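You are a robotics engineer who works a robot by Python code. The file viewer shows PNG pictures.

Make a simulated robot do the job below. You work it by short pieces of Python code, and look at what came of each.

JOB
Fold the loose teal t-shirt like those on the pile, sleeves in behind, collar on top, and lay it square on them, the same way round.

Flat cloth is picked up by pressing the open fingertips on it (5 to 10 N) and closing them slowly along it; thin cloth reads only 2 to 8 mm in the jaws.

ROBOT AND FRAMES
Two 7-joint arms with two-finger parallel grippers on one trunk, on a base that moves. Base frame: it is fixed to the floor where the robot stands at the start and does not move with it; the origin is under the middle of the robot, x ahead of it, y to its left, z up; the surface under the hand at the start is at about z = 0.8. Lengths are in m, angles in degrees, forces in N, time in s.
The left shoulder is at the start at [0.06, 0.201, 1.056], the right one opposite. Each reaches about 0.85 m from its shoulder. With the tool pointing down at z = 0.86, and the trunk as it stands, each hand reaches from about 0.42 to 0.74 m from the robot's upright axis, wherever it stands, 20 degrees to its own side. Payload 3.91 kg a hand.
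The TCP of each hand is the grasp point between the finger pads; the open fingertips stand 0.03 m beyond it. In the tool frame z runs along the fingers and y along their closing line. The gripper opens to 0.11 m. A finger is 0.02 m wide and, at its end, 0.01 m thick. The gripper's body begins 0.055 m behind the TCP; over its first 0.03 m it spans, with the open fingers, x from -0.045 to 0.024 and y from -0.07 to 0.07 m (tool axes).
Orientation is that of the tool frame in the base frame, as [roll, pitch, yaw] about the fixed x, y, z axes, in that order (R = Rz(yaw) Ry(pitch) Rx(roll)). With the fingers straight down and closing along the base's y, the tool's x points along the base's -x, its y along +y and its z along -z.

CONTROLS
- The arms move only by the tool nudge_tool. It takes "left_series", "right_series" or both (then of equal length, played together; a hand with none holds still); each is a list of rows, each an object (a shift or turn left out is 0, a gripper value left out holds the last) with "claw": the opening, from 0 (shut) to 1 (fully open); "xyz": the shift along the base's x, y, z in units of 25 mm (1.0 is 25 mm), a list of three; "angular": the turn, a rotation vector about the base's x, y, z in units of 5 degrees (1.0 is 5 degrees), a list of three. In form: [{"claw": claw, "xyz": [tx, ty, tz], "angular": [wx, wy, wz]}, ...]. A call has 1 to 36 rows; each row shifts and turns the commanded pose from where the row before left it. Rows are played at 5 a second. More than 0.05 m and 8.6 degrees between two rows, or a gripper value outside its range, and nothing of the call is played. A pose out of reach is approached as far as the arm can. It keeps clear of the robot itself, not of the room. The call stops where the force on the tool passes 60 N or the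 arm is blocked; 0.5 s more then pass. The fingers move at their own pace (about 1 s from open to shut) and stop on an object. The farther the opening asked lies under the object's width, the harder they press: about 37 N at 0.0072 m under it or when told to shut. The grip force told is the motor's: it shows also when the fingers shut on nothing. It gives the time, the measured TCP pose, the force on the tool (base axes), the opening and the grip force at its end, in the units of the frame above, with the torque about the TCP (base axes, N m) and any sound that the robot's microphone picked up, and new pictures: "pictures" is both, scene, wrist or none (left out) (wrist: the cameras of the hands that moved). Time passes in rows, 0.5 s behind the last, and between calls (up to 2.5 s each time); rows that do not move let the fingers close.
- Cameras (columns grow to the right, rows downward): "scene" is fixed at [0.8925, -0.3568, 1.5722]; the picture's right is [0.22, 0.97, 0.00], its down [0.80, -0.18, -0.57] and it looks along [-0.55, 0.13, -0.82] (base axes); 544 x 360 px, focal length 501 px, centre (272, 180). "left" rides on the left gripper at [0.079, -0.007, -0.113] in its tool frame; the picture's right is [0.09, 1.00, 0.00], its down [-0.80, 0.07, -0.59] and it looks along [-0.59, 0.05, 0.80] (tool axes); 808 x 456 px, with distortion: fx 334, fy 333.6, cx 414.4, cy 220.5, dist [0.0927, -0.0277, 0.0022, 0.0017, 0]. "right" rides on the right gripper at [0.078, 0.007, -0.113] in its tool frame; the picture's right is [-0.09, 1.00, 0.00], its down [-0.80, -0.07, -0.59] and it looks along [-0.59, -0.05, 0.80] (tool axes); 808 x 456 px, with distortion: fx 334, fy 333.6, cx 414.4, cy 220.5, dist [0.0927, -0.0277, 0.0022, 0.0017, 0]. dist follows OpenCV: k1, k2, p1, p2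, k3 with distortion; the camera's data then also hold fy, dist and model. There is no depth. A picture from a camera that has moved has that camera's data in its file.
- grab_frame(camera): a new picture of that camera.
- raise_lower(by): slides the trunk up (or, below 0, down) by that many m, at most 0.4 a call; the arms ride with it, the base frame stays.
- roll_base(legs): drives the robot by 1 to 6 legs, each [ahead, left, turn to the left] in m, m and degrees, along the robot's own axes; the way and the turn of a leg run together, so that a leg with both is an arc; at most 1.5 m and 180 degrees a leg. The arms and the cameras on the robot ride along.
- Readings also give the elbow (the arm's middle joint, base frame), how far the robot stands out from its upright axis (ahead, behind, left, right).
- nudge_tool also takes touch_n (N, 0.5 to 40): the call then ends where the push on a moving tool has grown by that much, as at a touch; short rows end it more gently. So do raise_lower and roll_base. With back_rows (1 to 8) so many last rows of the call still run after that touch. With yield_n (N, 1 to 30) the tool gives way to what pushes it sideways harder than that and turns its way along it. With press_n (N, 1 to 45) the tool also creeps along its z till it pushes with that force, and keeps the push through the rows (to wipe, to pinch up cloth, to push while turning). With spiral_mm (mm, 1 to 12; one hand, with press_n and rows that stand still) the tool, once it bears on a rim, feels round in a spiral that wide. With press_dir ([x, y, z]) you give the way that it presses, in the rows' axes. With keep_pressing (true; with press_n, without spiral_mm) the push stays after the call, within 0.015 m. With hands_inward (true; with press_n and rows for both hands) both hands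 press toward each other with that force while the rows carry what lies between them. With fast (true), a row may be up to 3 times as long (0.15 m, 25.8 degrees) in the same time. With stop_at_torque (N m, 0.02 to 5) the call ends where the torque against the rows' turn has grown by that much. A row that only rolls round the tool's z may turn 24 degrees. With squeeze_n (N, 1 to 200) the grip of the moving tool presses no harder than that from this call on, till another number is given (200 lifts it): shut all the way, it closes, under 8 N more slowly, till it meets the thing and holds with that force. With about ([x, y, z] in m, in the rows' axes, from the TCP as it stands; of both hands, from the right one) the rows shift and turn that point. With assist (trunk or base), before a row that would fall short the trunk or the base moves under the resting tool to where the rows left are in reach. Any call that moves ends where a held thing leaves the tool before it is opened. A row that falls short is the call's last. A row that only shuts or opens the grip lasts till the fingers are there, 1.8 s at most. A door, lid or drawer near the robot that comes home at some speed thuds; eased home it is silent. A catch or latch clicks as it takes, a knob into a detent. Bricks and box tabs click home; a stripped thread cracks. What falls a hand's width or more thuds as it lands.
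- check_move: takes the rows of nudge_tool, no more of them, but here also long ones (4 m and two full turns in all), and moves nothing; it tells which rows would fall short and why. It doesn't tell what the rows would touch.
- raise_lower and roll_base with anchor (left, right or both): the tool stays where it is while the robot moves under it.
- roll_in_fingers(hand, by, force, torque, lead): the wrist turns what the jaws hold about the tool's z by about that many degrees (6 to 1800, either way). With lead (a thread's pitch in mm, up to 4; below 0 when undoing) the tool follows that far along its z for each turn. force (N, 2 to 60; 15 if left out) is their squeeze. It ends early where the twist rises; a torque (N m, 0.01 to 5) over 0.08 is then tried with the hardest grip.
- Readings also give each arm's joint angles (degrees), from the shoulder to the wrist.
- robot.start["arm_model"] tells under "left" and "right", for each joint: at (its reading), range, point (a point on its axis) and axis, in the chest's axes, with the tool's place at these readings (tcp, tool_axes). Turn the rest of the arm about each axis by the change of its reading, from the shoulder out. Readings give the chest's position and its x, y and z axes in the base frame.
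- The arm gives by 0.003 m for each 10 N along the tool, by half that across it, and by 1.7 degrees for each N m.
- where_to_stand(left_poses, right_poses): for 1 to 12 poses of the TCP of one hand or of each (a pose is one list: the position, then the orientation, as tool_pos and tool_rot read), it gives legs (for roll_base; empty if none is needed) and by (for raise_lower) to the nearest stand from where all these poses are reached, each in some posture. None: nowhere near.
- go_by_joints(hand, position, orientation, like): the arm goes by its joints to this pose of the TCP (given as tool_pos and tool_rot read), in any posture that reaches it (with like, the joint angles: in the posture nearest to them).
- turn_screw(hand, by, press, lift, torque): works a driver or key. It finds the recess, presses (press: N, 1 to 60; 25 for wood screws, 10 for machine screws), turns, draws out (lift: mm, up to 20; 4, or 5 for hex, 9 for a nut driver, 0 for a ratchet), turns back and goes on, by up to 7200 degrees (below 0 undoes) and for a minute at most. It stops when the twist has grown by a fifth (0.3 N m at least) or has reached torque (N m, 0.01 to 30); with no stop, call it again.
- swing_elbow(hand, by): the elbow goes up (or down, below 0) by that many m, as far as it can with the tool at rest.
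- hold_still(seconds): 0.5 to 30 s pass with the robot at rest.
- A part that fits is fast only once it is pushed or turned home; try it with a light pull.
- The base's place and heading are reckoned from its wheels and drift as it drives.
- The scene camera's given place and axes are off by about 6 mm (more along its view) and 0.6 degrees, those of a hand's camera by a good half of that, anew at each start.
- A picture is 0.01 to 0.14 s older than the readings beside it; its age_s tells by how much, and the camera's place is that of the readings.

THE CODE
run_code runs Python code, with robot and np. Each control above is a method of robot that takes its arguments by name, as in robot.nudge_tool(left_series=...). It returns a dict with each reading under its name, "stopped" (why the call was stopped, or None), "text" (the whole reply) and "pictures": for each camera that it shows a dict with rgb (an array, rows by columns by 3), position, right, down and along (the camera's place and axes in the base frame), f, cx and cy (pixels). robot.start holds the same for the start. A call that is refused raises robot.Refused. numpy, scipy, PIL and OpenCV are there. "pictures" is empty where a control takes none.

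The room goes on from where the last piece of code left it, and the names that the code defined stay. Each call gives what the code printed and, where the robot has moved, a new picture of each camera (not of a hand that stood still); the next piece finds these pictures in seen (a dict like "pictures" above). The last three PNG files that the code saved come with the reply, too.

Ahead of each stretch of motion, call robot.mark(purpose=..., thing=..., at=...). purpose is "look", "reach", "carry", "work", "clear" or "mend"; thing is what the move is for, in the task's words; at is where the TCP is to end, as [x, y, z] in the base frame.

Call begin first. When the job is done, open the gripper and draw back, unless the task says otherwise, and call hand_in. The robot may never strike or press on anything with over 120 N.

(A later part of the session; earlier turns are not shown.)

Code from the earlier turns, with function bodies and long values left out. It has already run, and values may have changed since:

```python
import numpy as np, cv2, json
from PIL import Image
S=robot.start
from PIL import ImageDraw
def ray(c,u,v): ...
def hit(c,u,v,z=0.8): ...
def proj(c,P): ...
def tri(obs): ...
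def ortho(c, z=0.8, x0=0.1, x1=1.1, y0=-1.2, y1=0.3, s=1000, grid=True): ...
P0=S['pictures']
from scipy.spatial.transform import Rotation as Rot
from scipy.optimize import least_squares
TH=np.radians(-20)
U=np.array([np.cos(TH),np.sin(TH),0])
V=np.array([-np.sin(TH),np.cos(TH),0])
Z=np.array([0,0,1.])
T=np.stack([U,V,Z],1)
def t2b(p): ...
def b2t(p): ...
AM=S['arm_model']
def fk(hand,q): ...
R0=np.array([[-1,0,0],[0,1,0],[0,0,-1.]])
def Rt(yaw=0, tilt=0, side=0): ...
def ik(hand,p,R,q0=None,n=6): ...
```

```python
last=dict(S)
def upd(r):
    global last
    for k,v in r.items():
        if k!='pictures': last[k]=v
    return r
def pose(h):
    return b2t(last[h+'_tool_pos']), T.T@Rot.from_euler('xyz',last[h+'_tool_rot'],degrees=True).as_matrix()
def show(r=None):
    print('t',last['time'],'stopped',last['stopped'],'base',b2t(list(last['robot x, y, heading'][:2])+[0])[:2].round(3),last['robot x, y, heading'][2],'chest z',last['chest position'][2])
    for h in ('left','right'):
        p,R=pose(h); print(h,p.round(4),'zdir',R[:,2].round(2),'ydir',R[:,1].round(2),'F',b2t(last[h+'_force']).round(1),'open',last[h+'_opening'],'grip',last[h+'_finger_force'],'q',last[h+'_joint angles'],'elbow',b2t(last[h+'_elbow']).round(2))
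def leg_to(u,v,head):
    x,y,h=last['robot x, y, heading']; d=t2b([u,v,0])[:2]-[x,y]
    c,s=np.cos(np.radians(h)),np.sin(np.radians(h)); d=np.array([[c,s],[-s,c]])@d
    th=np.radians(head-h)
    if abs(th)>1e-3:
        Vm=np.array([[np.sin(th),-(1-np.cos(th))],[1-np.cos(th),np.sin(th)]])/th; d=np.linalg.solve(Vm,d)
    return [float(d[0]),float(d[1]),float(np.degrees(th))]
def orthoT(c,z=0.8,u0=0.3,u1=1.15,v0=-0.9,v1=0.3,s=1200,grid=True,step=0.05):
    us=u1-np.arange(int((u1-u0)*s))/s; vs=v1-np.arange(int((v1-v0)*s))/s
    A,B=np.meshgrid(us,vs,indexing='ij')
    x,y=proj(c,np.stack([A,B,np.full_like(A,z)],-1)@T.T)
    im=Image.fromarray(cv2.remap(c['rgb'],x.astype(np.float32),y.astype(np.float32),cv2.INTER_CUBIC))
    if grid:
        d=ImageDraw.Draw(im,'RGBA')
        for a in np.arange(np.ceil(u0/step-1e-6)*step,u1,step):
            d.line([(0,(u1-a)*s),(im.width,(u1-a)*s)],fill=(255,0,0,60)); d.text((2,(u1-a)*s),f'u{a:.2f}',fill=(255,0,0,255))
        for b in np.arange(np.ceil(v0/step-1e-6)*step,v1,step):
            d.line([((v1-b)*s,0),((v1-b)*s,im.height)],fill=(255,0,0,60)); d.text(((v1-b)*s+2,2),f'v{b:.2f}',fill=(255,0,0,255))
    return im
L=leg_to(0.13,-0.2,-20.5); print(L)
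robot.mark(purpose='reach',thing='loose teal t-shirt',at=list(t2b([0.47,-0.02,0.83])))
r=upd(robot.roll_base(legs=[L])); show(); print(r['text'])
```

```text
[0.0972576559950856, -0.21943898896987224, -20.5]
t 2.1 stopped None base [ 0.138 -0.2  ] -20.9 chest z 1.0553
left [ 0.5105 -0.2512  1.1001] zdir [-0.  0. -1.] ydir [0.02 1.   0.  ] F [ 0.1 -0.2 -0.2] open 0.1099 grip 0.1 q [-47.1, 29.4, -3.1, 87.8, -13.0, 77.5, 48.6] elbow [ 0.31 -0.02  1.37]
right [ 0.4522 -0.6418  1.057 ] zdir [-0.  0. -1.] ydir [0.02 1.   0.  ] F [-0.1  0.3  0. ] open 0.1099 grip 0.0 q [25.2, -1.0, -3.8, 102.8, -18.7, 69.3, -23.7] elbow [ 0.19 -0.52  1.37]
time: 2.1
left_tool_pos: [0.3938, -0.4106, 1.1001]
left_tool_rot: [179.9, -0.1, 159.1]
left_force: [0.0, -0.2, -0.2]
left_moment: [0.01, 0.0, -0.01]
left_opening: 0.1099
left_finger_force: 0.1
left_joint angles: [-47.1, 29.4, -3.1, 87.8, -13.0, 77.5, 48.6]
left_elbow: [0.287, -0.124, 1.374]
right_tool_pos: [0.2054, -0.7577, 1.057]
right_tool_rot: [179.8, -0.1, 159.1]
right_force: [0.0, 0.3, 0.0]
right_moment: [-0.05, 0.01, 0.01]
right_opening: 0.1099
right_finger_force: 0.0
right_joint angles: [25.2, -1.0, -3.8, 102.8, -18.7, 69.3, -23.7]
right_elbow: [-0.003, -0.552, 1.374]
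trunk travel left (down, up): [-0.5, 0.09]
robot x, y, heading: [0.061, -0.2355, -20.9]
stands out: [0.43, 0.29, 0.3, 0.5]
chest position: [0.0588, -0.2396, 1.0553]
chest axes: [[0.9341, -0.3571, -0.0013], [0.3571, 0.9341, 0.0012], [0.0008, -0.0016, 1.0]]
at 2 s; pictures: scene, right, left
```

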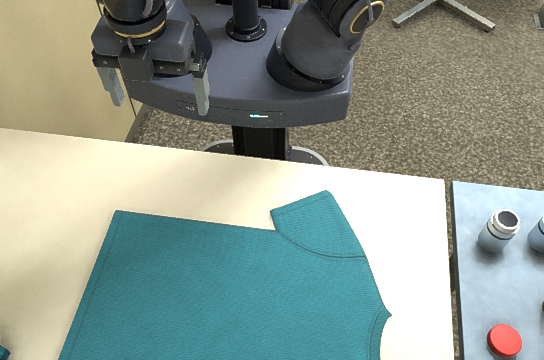

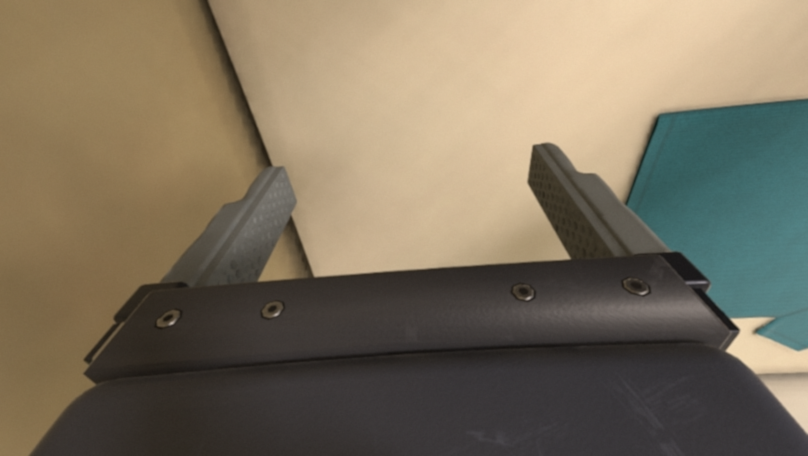

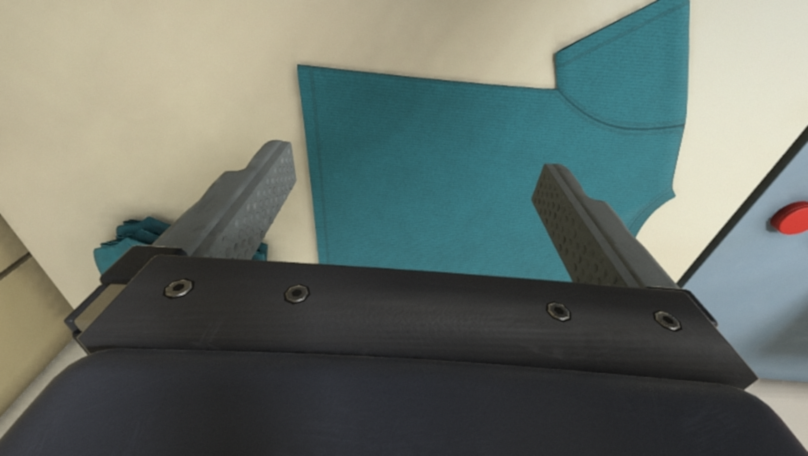

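```python
from scipy.interpolate import CubicSpline, PchipInterpolator
from scipy.spatial.transform import Slerp
P1=dict(seen)
def path(h,wps,n,ease=True,start=None):
    # wps: list of (pos, R, opening or None[, weight]); returns n poses along a smooth path (table frame)
    p0,Rs=start if start is not None else pose(h)
    Ps=[p0]+[np.array(w[0],float) for w in wps]; Rl=[Rs]+[w[1] for w in wps]
    d=[max(np.linalg.norm(Ps[i+1]-Ps[i]),0.25*Rot.from_matrix(Rl[i+1]@Rl[i].T).magnitude(),1e-4) for i in range(len(wps))]
    s=np.r_[0,np.cumsum(d)];s/=s[-1]
    f=PchipInterpolator(s,np.array(Ps)); sl=Slerp(s,Rot.from_matrix(np.array(Rl)))
    t=np.arange(1,n+1)/n
    if ease:
        w=np.minimum(1,np.minimum(np.arange(n)+0.7,n-np.arange(n)-0.3)/2.5); t=np.cumsum(w)/w.sum()
    t=np.clip(t,0,1)
    return [(f(x),sl(x).as_matrix()) for x in t]
def rows_of(h,poses,claw=None,start=None):
    p,R=start if start is not None else pose(h); out=[]
    for i,(q,Q) in enumerate(poses):
        row={'xyz':[float(a) for a in t2b(q-p)/0.025],'angular':[float(a) for a in t2b(Rot.from_matrix(Q@R.T).as_rotvec(degrees=True))/5]}
        c=claw[i] if isinstance(claw,(list,np.ndarray)) else claw
        if c is not None: row['claw']=float(np.clip(c/0.11,0,1))
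        out.append(row); p,R=q,Q
    return out
def rmax(rows): return round(max(np.linalg.norm(r['xyz']) for r in rows)*0.025,3),round(max(np.linalg.norm(r['angular']) for r in rows)*5,1)
def mk(L=None,R=None,n=10,cl=None,cr=None,ease=True):
    kw={}
    if L: kw['left_series']=rows_of('left',path('left',L,n,ease),cl)
    if R: kw['right_series']=rows_of('right',path('right',R,n,ease),cr)
    return kw
def chk(kw):
    print({k:rmax(v) for k,v in kw.items()}); r=robot.check_move(**kw); print(r['text']); return r
kw=mk(L=[([0.48,-0.05,1.03],Rt(-45))],R=[([0.62,-0.55,1.11],Rt(0,20))],n=9)
chk(kw)
kw2=mk(L=[([0.48,-0.05,1.03],Rt(-45)),([0.46,-0.02,0.83],Rt(-90)),([0.6,-0.02,0.98],Rt(-90)),([0.76,-0.02,0.84],Rt(-90,-25))],R=[([0.62,-0.55,1.11],Rt(0,20)),([0.555,-0.37,0.83],Rt(90)),([0.6,-0.37,0.88],Rt(90)),([0.66,-0.37,0.84],Rt(90,-25))],n=36)
chk(kw2)
```

```text
{'left_series': (np.float64(0.031), np.float64(6.4)), 'right_series': (np.float64(0.029), np.float64(2.9))}
every row is in reach
{'left_series': (np.float64(0.034), np.float64(5.5)), 'right_series': (np.float64(0.031), np.float64(5.2))}
every row is in reach
at 2 s; pictures: scene
```

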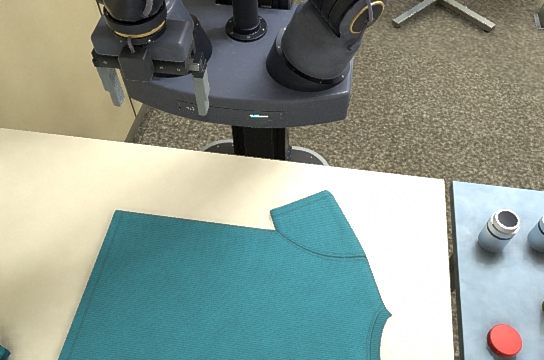

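```python
robot.mark(purpose='look',thing='pile of folded t-shirts',at=list(t2b([0.62,-0.55,1.11])))
r=upd(robot.nudge_tool(**kw,pictures='both')); show()
P2=r['pictures']
orthoT(P2['right'],z=0.85,u0=0.65,u1=1.15,v0=-0.85,v1=-0.3,s=2000).save('a.png')
Image.fromarray(P2['right']['rgb'][20:300,240:600]).resize((1440,1120),Image.LANCZOS).save('b.png')
```

```text
t 5.2 stopped None base [ 0.138 -0.2  ] -20.9 chest z 1.0553
left [ 0.4782 -0.049   1.0306] zdir [-0.  0. -1.] ydir [0.71 0.71 0.  ] F [-0.2  0.2 -0.1] open 0.1099 grip 0.2 q [-24.7, 7.0, -5.1, 118.2, -20.6, 63.2, -13.7] elbow [0.24 0.1  1.38]
right [ 0.6185 -0.5485  1.1107] zdir [ 0.34 -0.   -0.94] ydir [0. 1. 0.] F [ 0.1  0.6 -0.6] open 0.1099 grip 0.1 q [12.1, 8.9, 6.2, 91.0, -20.3, 58.8, -3.2] elbow [ 0.24 -0.53  1.36]
at 5 s; pictures: scene, right, left, a.png, b.png
```

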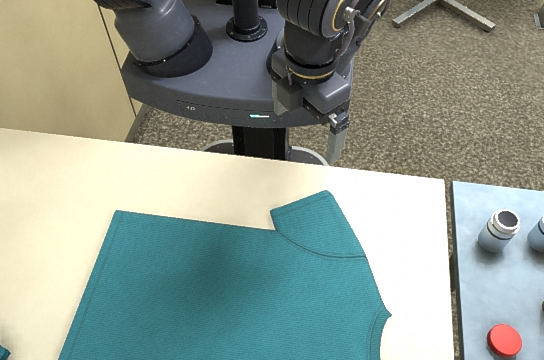

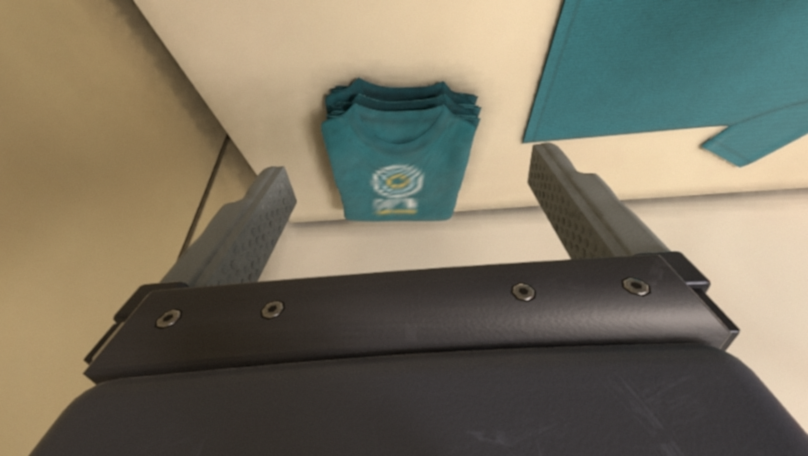

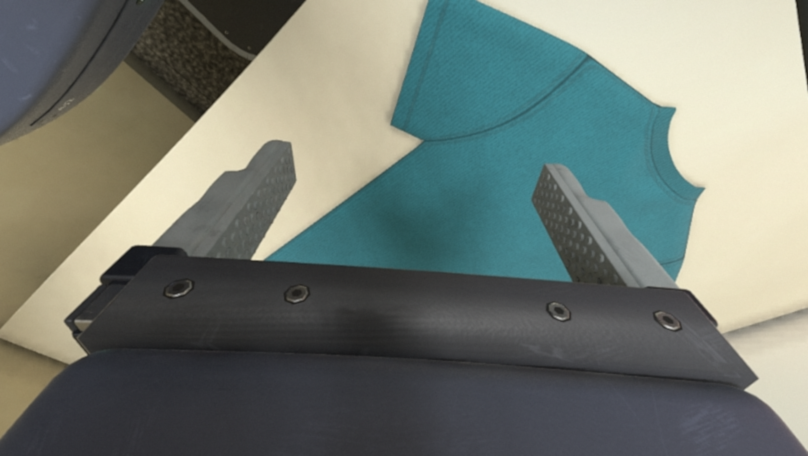

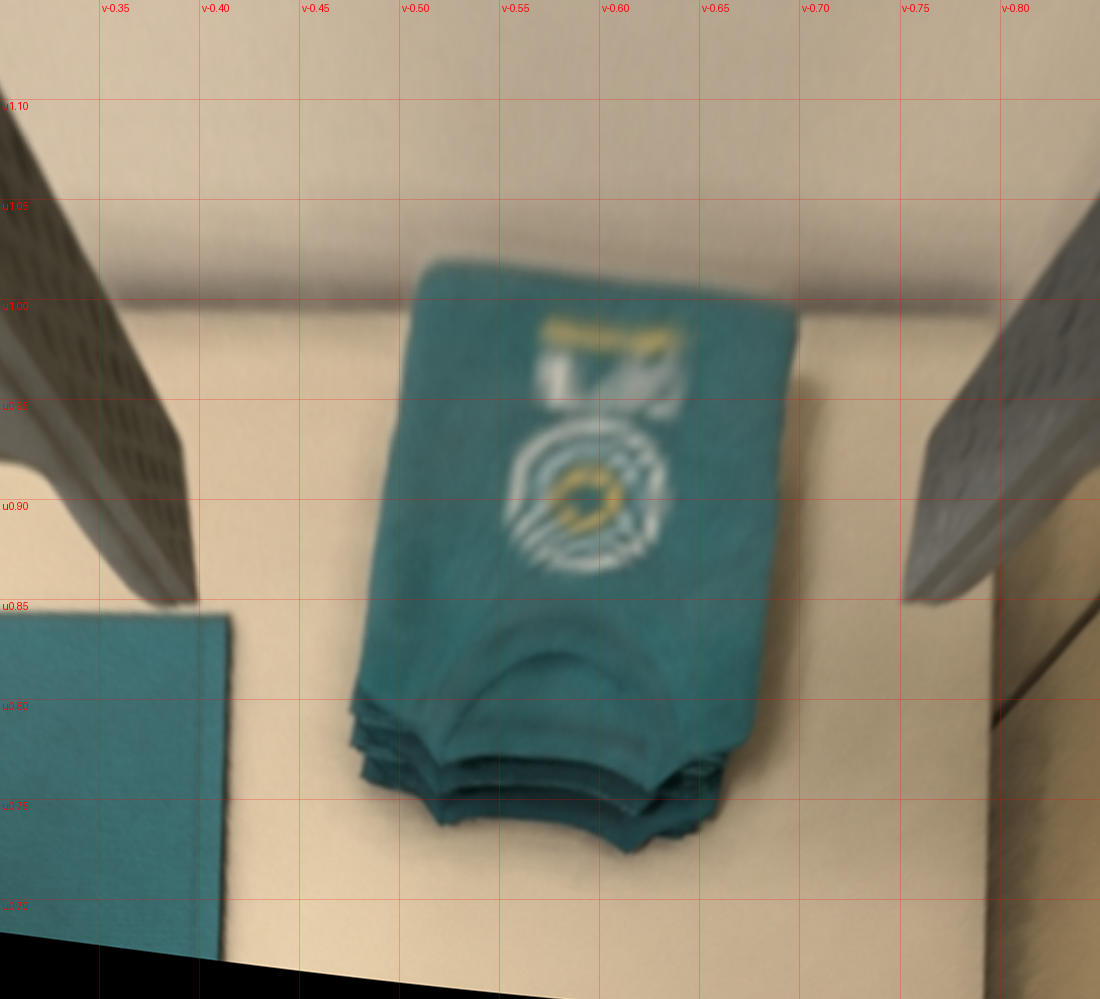

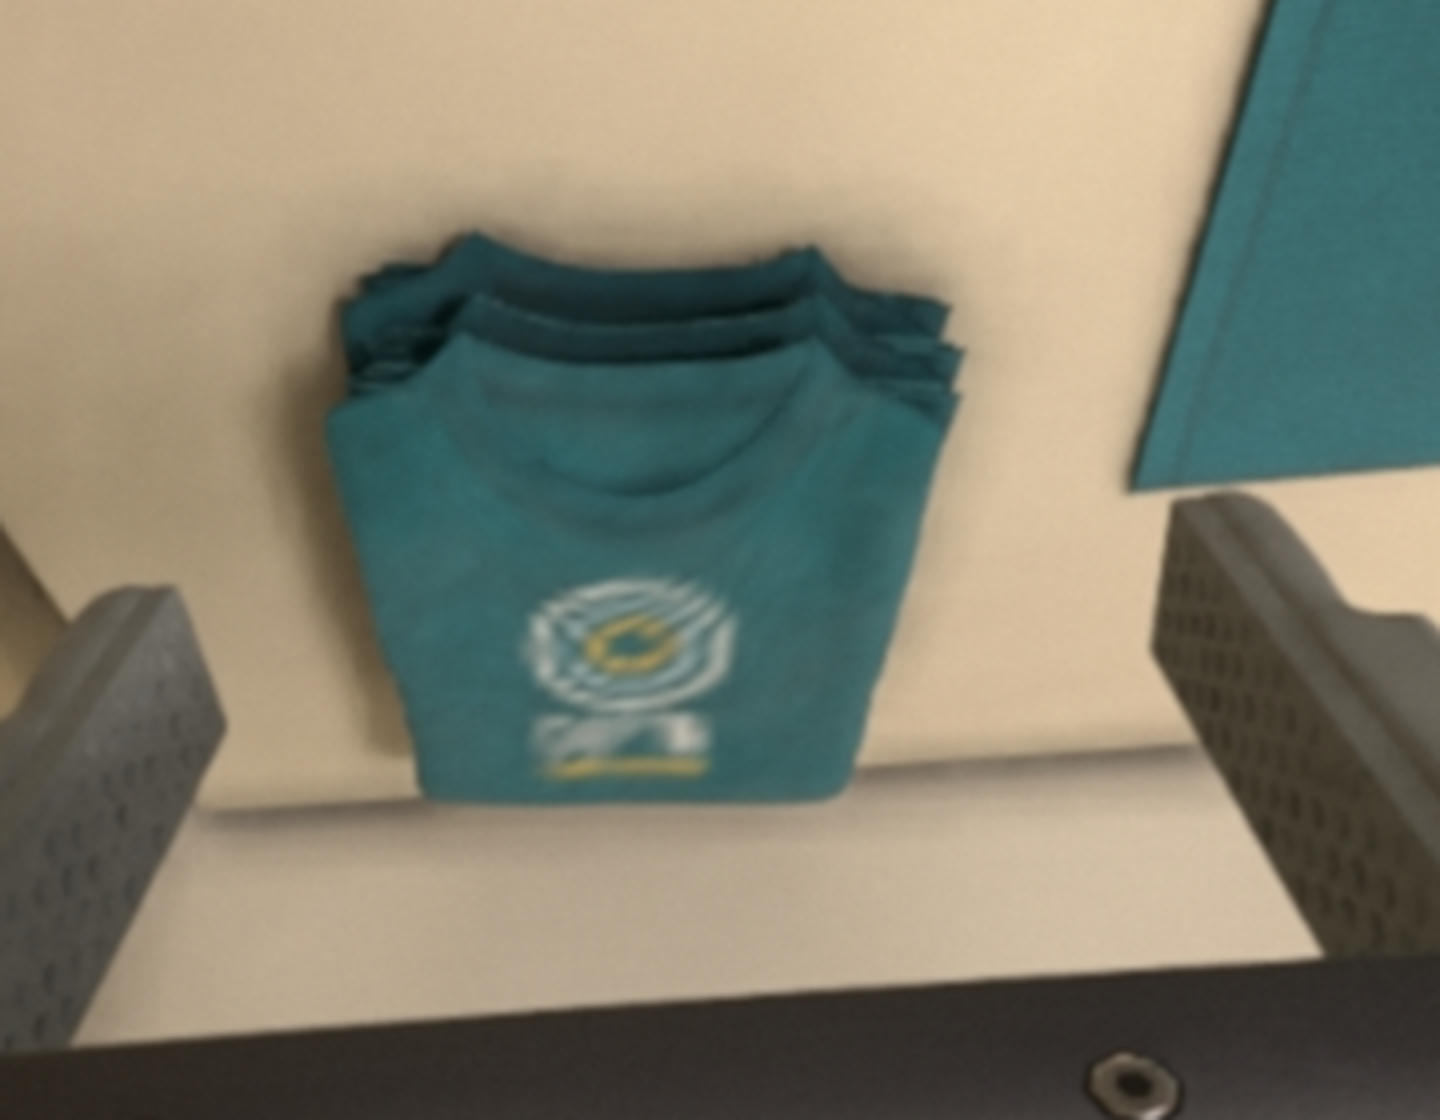

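```python
def bp(x,y): return (240+x/4-0.375,20+y/4-0.375)
def ap(x,y): return (x/5-0.4,200+y/5-0.4)
for n,a,b in [('top collar tip R',ap(440,300),bp(462,332)),('mid tip',ap(528,250),bp(478,293)),('bot tip',ap(580,178),bp(477,231)),('shoulder R',ap(222,345),bp(328,412)),('far R',ap(355,820),bp(424,797))]:
    P,e=tri([(P0['right'],*a),(P2['right'],*b)]); print(n,b2t(P).round(3),np.round(e,4))
for n,k,PP,p in [('hem near','right',P1,(658,114)),('hem near','left',P1,(297,65)),('hem far','right',P2,(522,143)),('armpit far','right',P2,(729,125)),('cuff bot far','right',P2,(700,146)),('cuff top far','right',P2,(740,167)),
   ('armpit','left',P1,(556,89)),('cuff bot','left',P1,(554,54)),('collar','left',P1,(675,196)),('shoulder','left',P1,(686,124)),('cuff bot','left',P2,(391,124)),('armpit','left',P2,(423,141)),('collar n','left',P2,(676,108)),('collar f','left',P2,(705,188)),('shoulder','left',P2,(590,56))]:
    print(n,k,b2t(hit(PP[k],*p,0.801)).round(3))
print(b2t(tri([(P1['right'],658,114),(P1['left'],297,65)])[0]))
print(b2t(tri([(P2['left'],391,124),(P1['left'],554,54)])[0]))
print(b2t(tri([(P2['left'],676,108),(P1['left'],675,196)])[0]))
orthoT(P1['left'],u0=0.38,u1=0.9,v0=-0.45,v1=0.2,s=2000).save('a.png')
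orthoT(P2['left'],u0=0.38,u1=0.9,v0=-0.45,v1=0.2,s=2000).save('b.png')
orthoT(P2['right'],u0=0.6,u1=1.12,v0=-0.45,v1=0.2,s=2000).save('c.png')
```

```text
top collar tip R [ 0.752 -0.622  0.857] [0.0023 0.0023]
mid tip [ 0.756 -0.619  0.834] [0.0023 0.0023]
bot tip [ 0.748 -0.619  0.814] [0.0021 0.0021]
shoulder R [ 0.772 -0.667  0.862] [0.0027 0.0027]
far R [ 0.98  -0.692  0.863] [0.0038 0.0038]
hem near right [ 0.529 -0.387  0.801]
hem near left [ 0.529 -0.381  0.801]
hem far right [ 0.892 -0.395  0.801]
armpit far right [ 0.896 -0.105  0.801]
cuff bot far right [ 0.935 -0.121  0.801]
cuff top far right [ 0.996 -0.026  0.801]
armpit left [ 0.534 -0.082  0.801]
cuff bot left [ 0.498 -0.097  0.801]
collar left [0.667 0.127 0.801]
shoulder left [0.567 0.085 0.801]
cuff bot left [ 0.501 -0.098  0.801]
armpit left [ 0.537 -0.084  0.801]
collar n left [0.672 0.126 0.801]
collar f left [0.789 0.123 0.801]
shoulder left [0.573 0.083 0.801]
[ 0.53096254 -0.38281284  0.7946562 ]
[ 0.4991741  -0.09740952  0.80304461]
[0.6663211  0.12356436 0.80617318]
at 5 s; pictures: a.png, b.png, c.png
```

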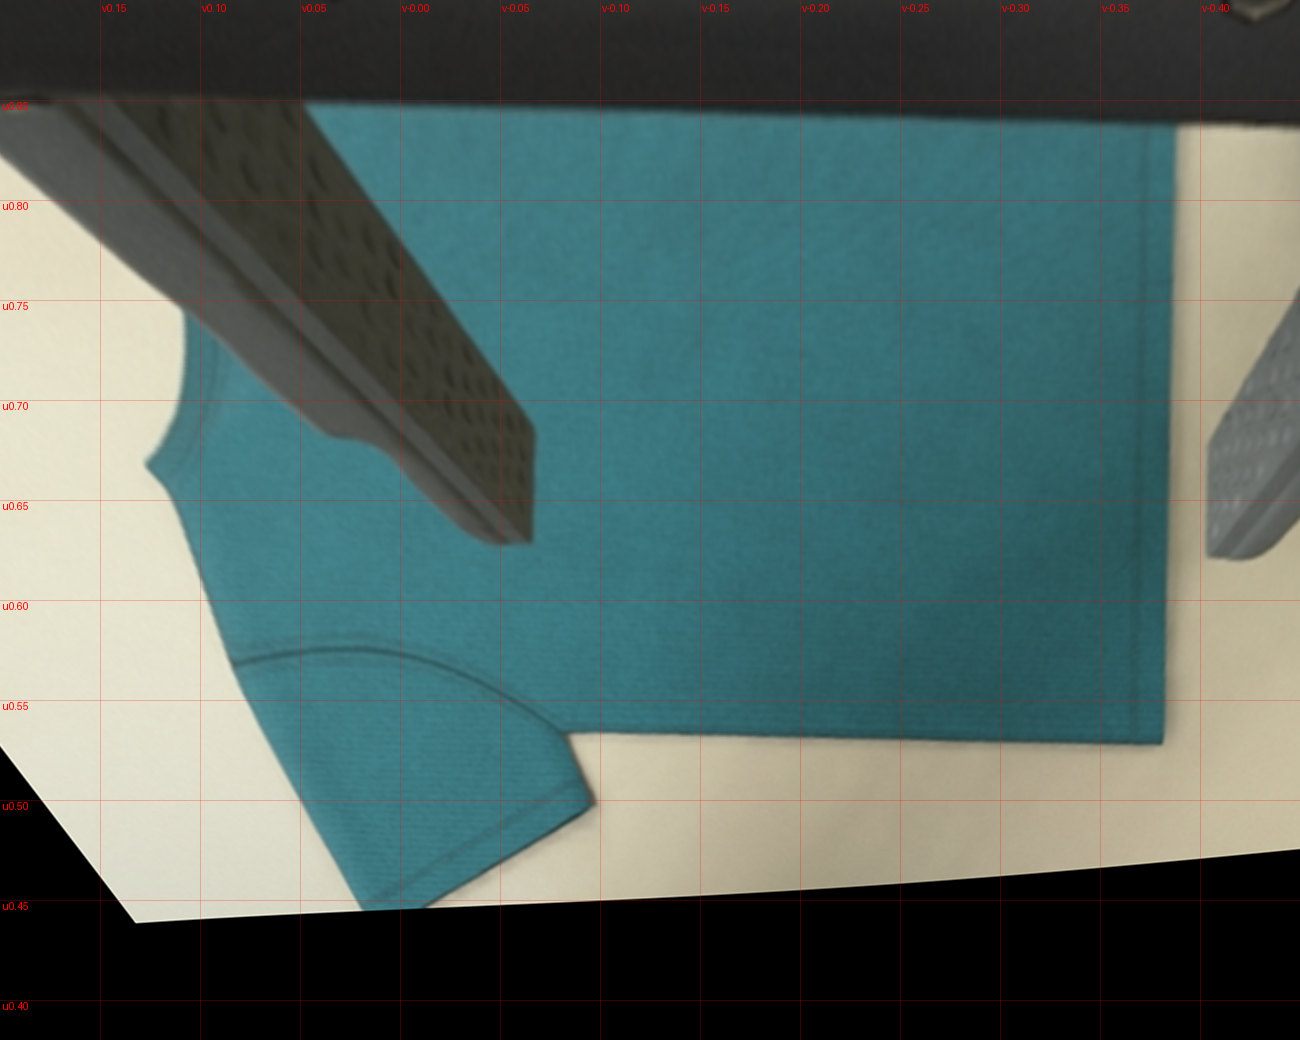

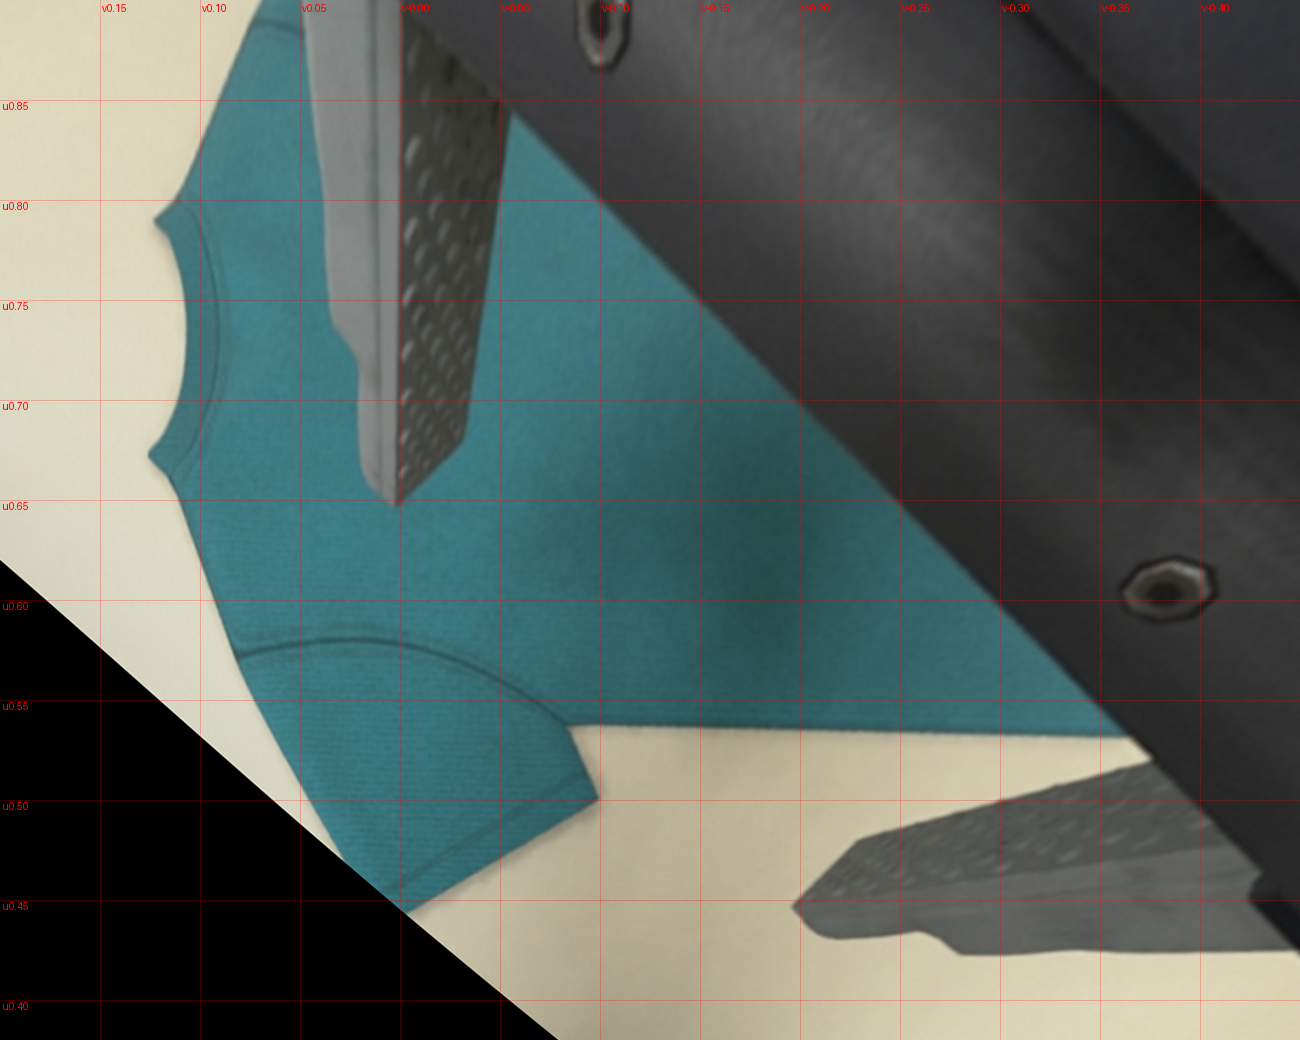

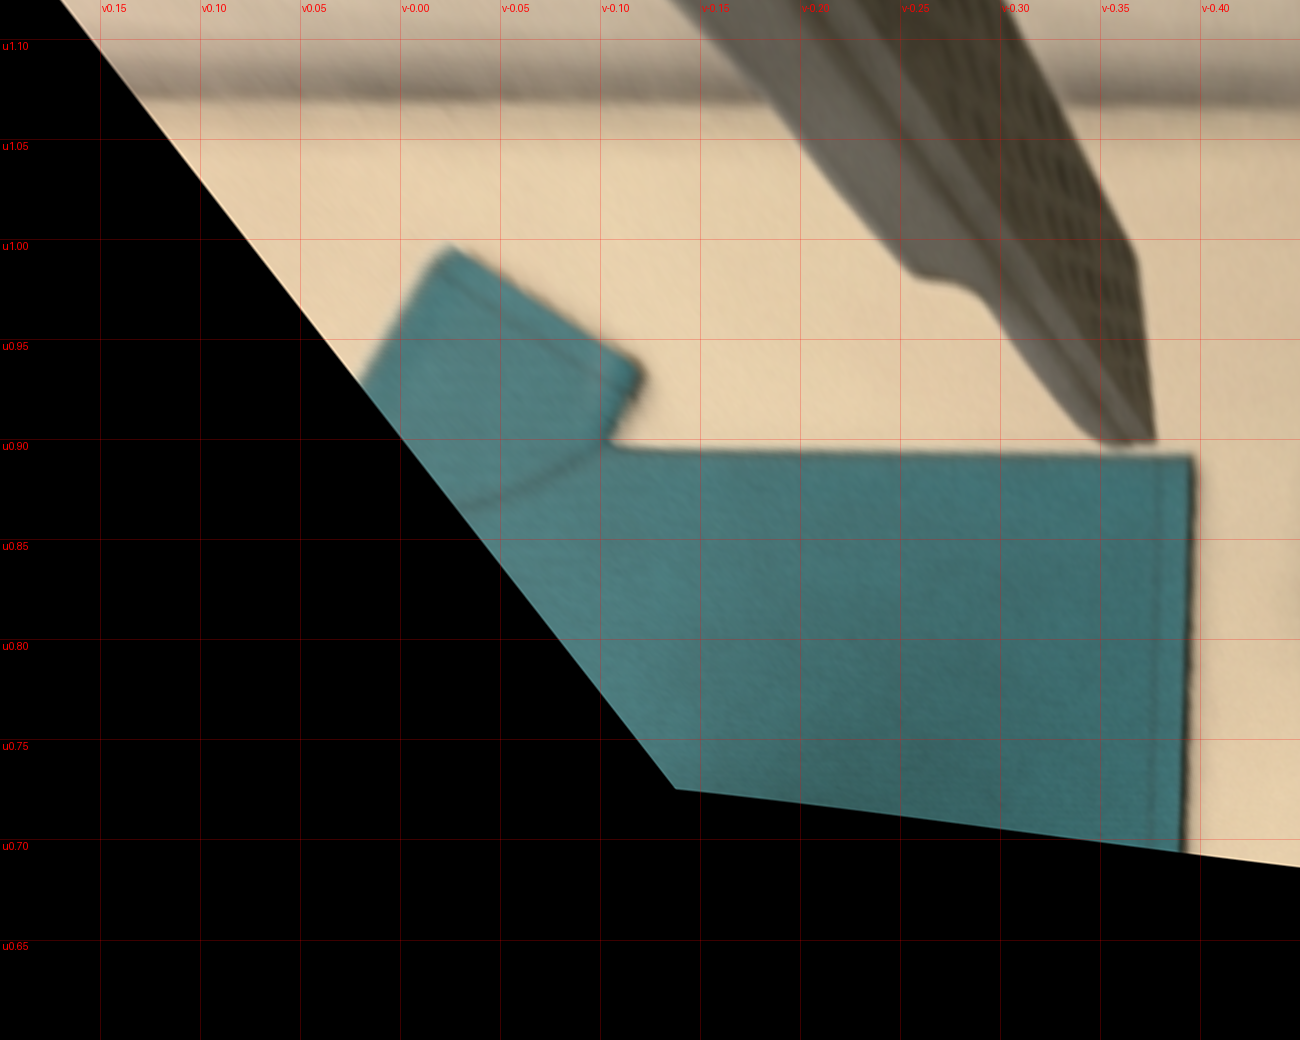

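```python
robot.mark(purpose='reach',thing='near sleeve and near hem corner of the loose t-shirt',at=list(t2b([0.557,-0.366,0.83])))
kw=mk(L=[([0.479,-0.017,0.93],Rt(-85)),([0.479,-0.015,0.86],Rt(-91))],R=[([0.56,-0.38,0.93],Rt(80)),([0.557,-0.366,0.86],Rt(89))],n=16,cl=0.04,cr=0.04)
chk(kw)
r=upd(robot.nudge_tool(**kw,pictures='both')); show()
P3=r['pictures']
orthoT(P3['left'],z=0.801,u0=0.40,u1=0.60,v0=-0.12,v1=0.08,s=4000,step=0.02).save('a.png')
orthoT(P3['right'],z=0.801,u0=0.46,u1=0.66,v0=-0.46,v1=-0.26,s=4000,step=0.02).save('b.png')
```

```text
{'left_series': (np.float64(0.019), np.float64(4.0)), 'right_series': (np.float64(0.03), np.float64(7.1))}
every row is in reach
t 9.4 stopped None base [ 0.138 -0.2  ] -20.9 chest z 1.0553
left [ 0.479  -0.0147  0.8604] zdir [-0.01 -0.   -1.  ] ydir [ 1.   -0.02 -0.01] F [ 0.2  0.2 -0.1] open 0.0406 grip 0.0 q [-10.4, 28.9, -9.7, 129.2, -34.8, 27.4, -56.3] elbow [0.36 0.07 1.34]
right [ 0.5577 -0.3665  0.8605] zdir [ 0.  0. -1.] ydir [-1.    0.02 -0.  ] F [-0.1  0.2  0. ] open 0.0403 grip 0.1 q [2.8, 38.9, 12.5, 111.8, -44.2, 41.6, -46.1] elbow [ 0.4  -0.51  1.3 ]
at 9 s; pictures: scene, right, left, a.png, b.png
```

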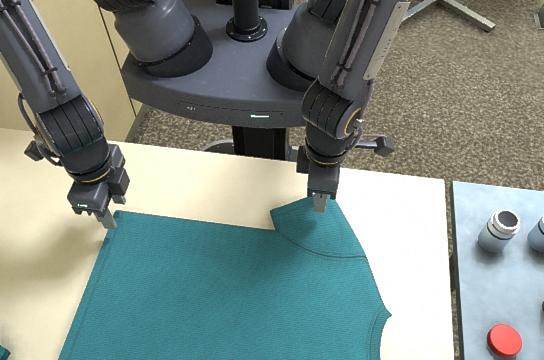

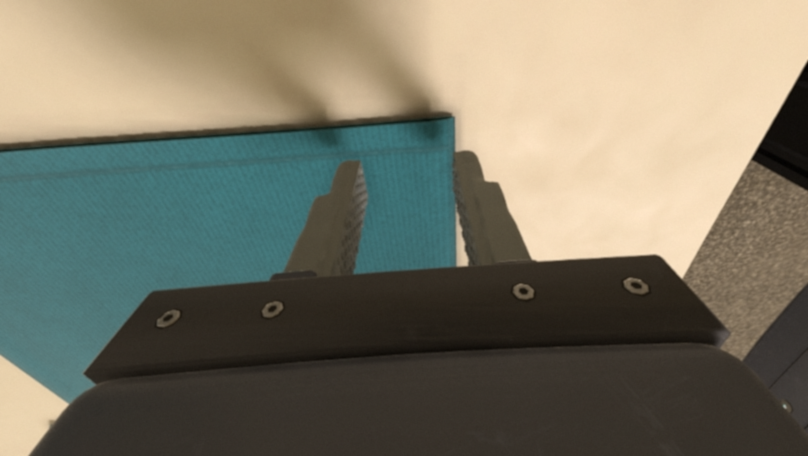

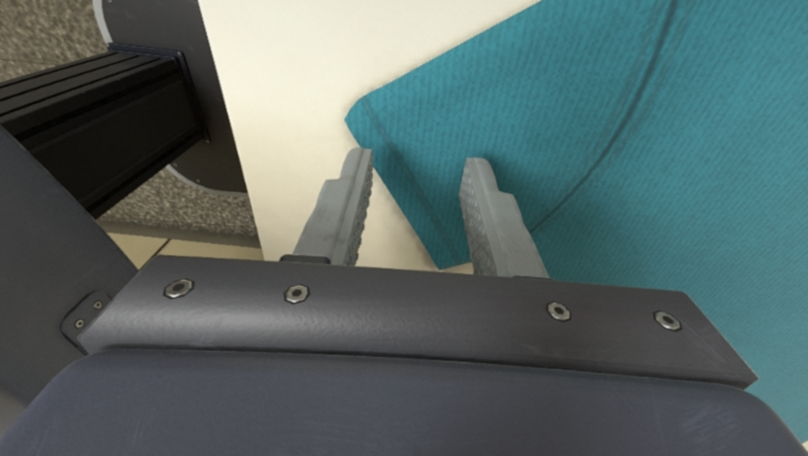

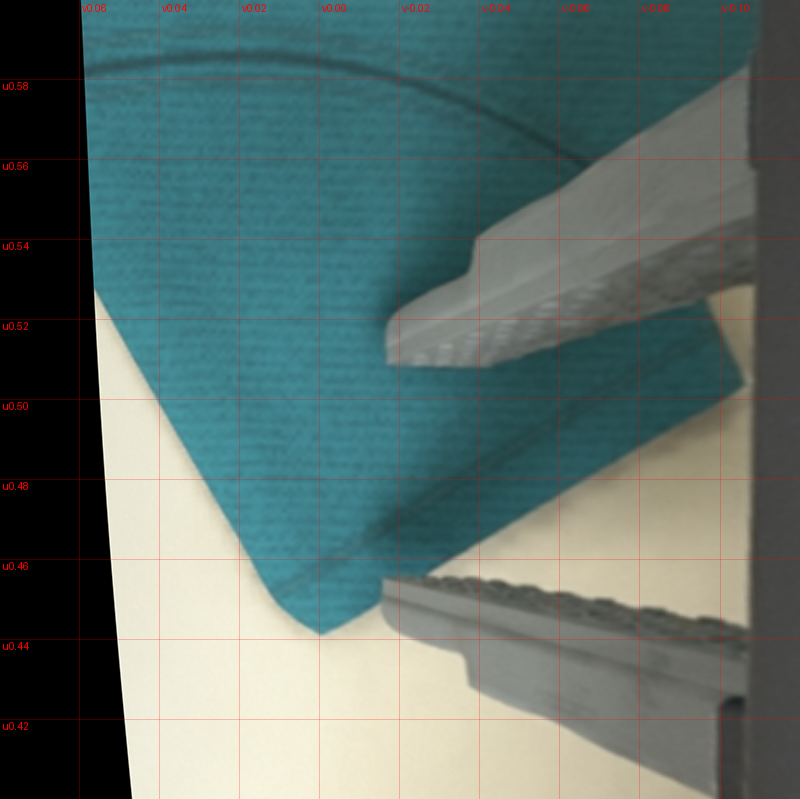

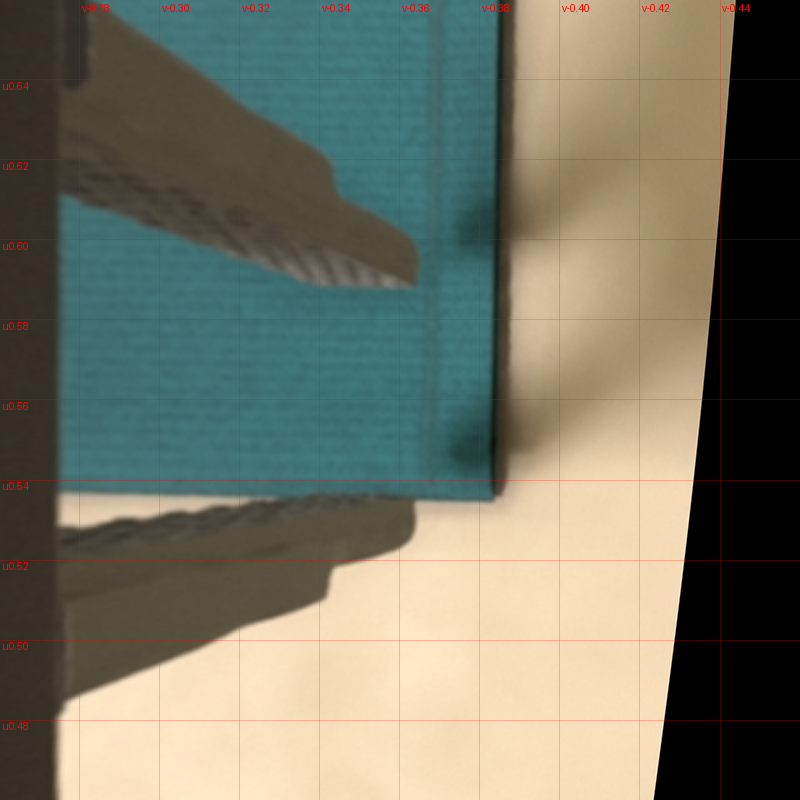

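```python
def rel(d,claw=None,rv=(0,0,0)):
    row={'xyz':[float(a) for a in t2b(d)/0.025],'angular':[float(a) for a in t2b(rv)/5]}
    if claw is not None: row['claw']=float(np.clip(claw/0.11,0,1))
    return row
Ls=[rel([0,0,-0.005]) for i in range(8)]
Rs=[rel([0.001 if i<3 else 0,0,-0.005]) for i in range(8)]
r=upd(robot.nudge_tool(left_series=Ls,right_series=Rs,touch_n=3,pictures='none')); show(); print(r['text'][:300])
```

```text
t 11.4 stopped stopped in row 7 (left hand): the force on the tool changed by as much as was asked; the commanded pose now lies on the row's line, as far along as the tool got base [ 0.138 -0.2  ] -20.9 chest z 1.0554
left [ 0.4796 -0.0156  0.8328] zdir [-0.01 -0.   -1.  ] ydir [ 1.   -0.02 -0.01] F [0.2 0.1 1.5] open 0.0406 grip 0.1 q [-10.9, 34.7, -12.3, 129.0, -37.7, 21.6, -53.5] elbow [0.39 0.06 1.33]
right [ 0.5601 -0.3663  0.8328] zdir [ 0.  0. -1.] ydir [-1.    0.02 -0.  ] F [-0.1  0.2  1.3] open 0.0403 grip 0.1 q [3.4, 43.2, 11.4, 111.2, -48.3, 38.4, -43.2] elbow [ 0.42 -0.51  1.28]
time: 11.4
left_tool_pos: [0.4453, -0.1787, 0.8328]
left_tool_rot: [-179.7, 0.1, 69.1]
left_force: [0.2, 0.0, 1.5]
left_moment: [0.03, -0.02, 0.0]
left_opening: 0.0406
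left_finger_force: 0.1
left_joint angles: [-10.9, 34.7, -12.3, 129.0, -37.7, 21.6, -53.5]
left_elbow: [0.384, -0.081, 1.329]
right_t
at 11 s; pictures: scene, right, left
```

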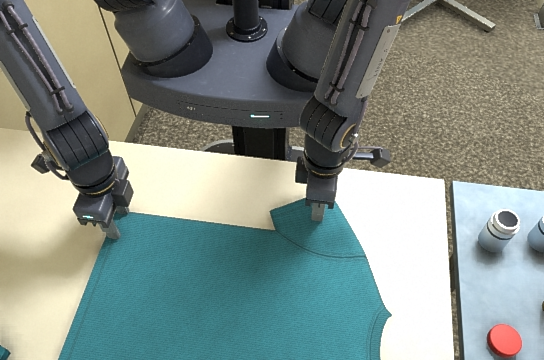

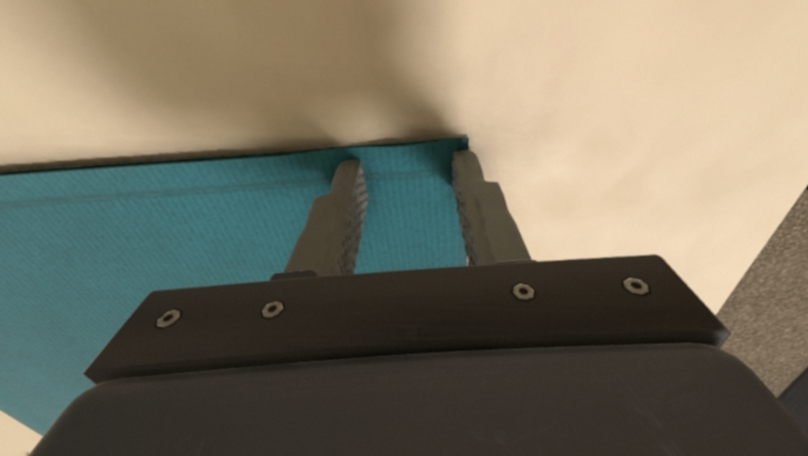

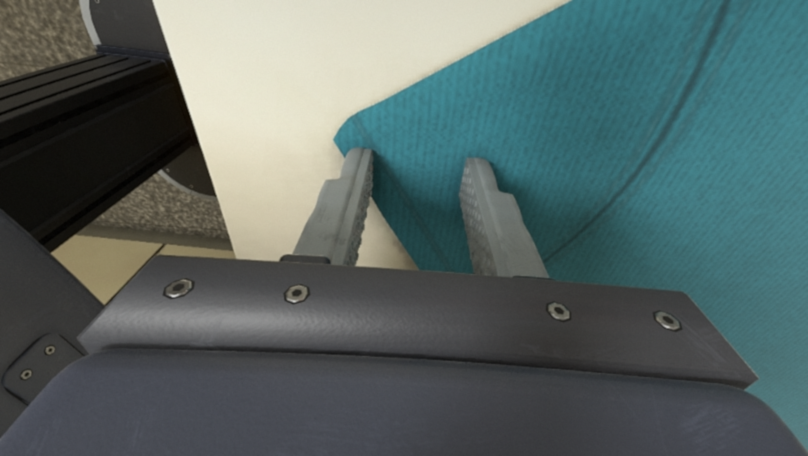

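```python
def pinch_rows(w,dirv,pre=3,step=0.005,post=2,keep=1.0):
    n=int(round(w/step)); cl=[w]*pre+[max(0,w-step*(i+1)) for i in range(n)]+[0]*post
    sh=np.zeros(len(cl)); sh[pre+1:pre+1+n-1]=keep*(w-0.005)/2/(n-1)
    return [rel(np.array(dirv)*s,c) for s,c in zip(sh,cl)]
robot.mark(purpose='reach',thing='near sleeve and near hem corner of the loose t-shirt',at=list(t2b([0.577,-0.366,0.832])))
r=upd(robot.nudge_tool(left_series=pinch_rows(0.04,[1,0,0]),right_series=pinch_rows(0.04,[1,0,0]),press_n=7,pictures='both')); show(); print(r['text'][:200])
def crop(c,name,box=(280,60,560,280),k=4):
    im=Image.fromarray(c['rgb']).crop(box); im.resize((im.width*k,im.height*k),Image.LANCZOS).save(name)
crop(r['pictures']['left'],'a.png');crop(r['pictures']['right'],'b.png')
```

```text
t 14.6 stopped None base [ 0.138 -0.2  ] -20.9 chest z 1.0556
left [ 0.4963 -0.0159  0.8324] zdir [-0.01  0.   -1.  ] ydir [ 1.   -0.02 -0.01] F [-1.9 -0.4  7. ] open 0.0043 grip 7.9 q [-9.1, 35.9, -10.3, 125.5, -36.4, 24.1, -55.4] elbow [0.4  0.06 1.32]
right [ 0.5774 -0.3668  0.8323] zdir [-0. -0. -1.] ydir [-1.    0.01 -0.  ] F [-2.   0.5  7.5] open 0.0041 grip 8.9 q [3.8, 45.0, 12.0, 107.2, -47.2, 40.6, -45.4] elbow [ 0.43 -0.51  1.27]
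time: 14.6
left_tool_pos: [0.4609, -0.1847, 0.8324]
left_tool_rot: [-179.5, 0.0, 68.9]
left_force: [-1.9, 0.3, 7.0]
left_mean force: [-1.77, 0.49, 7.13]
left_moment: [0.02, 0.04, 0.0]
left_opening: 0.
at 15 s; pictures: scene, right, left, a.png, b.png
```

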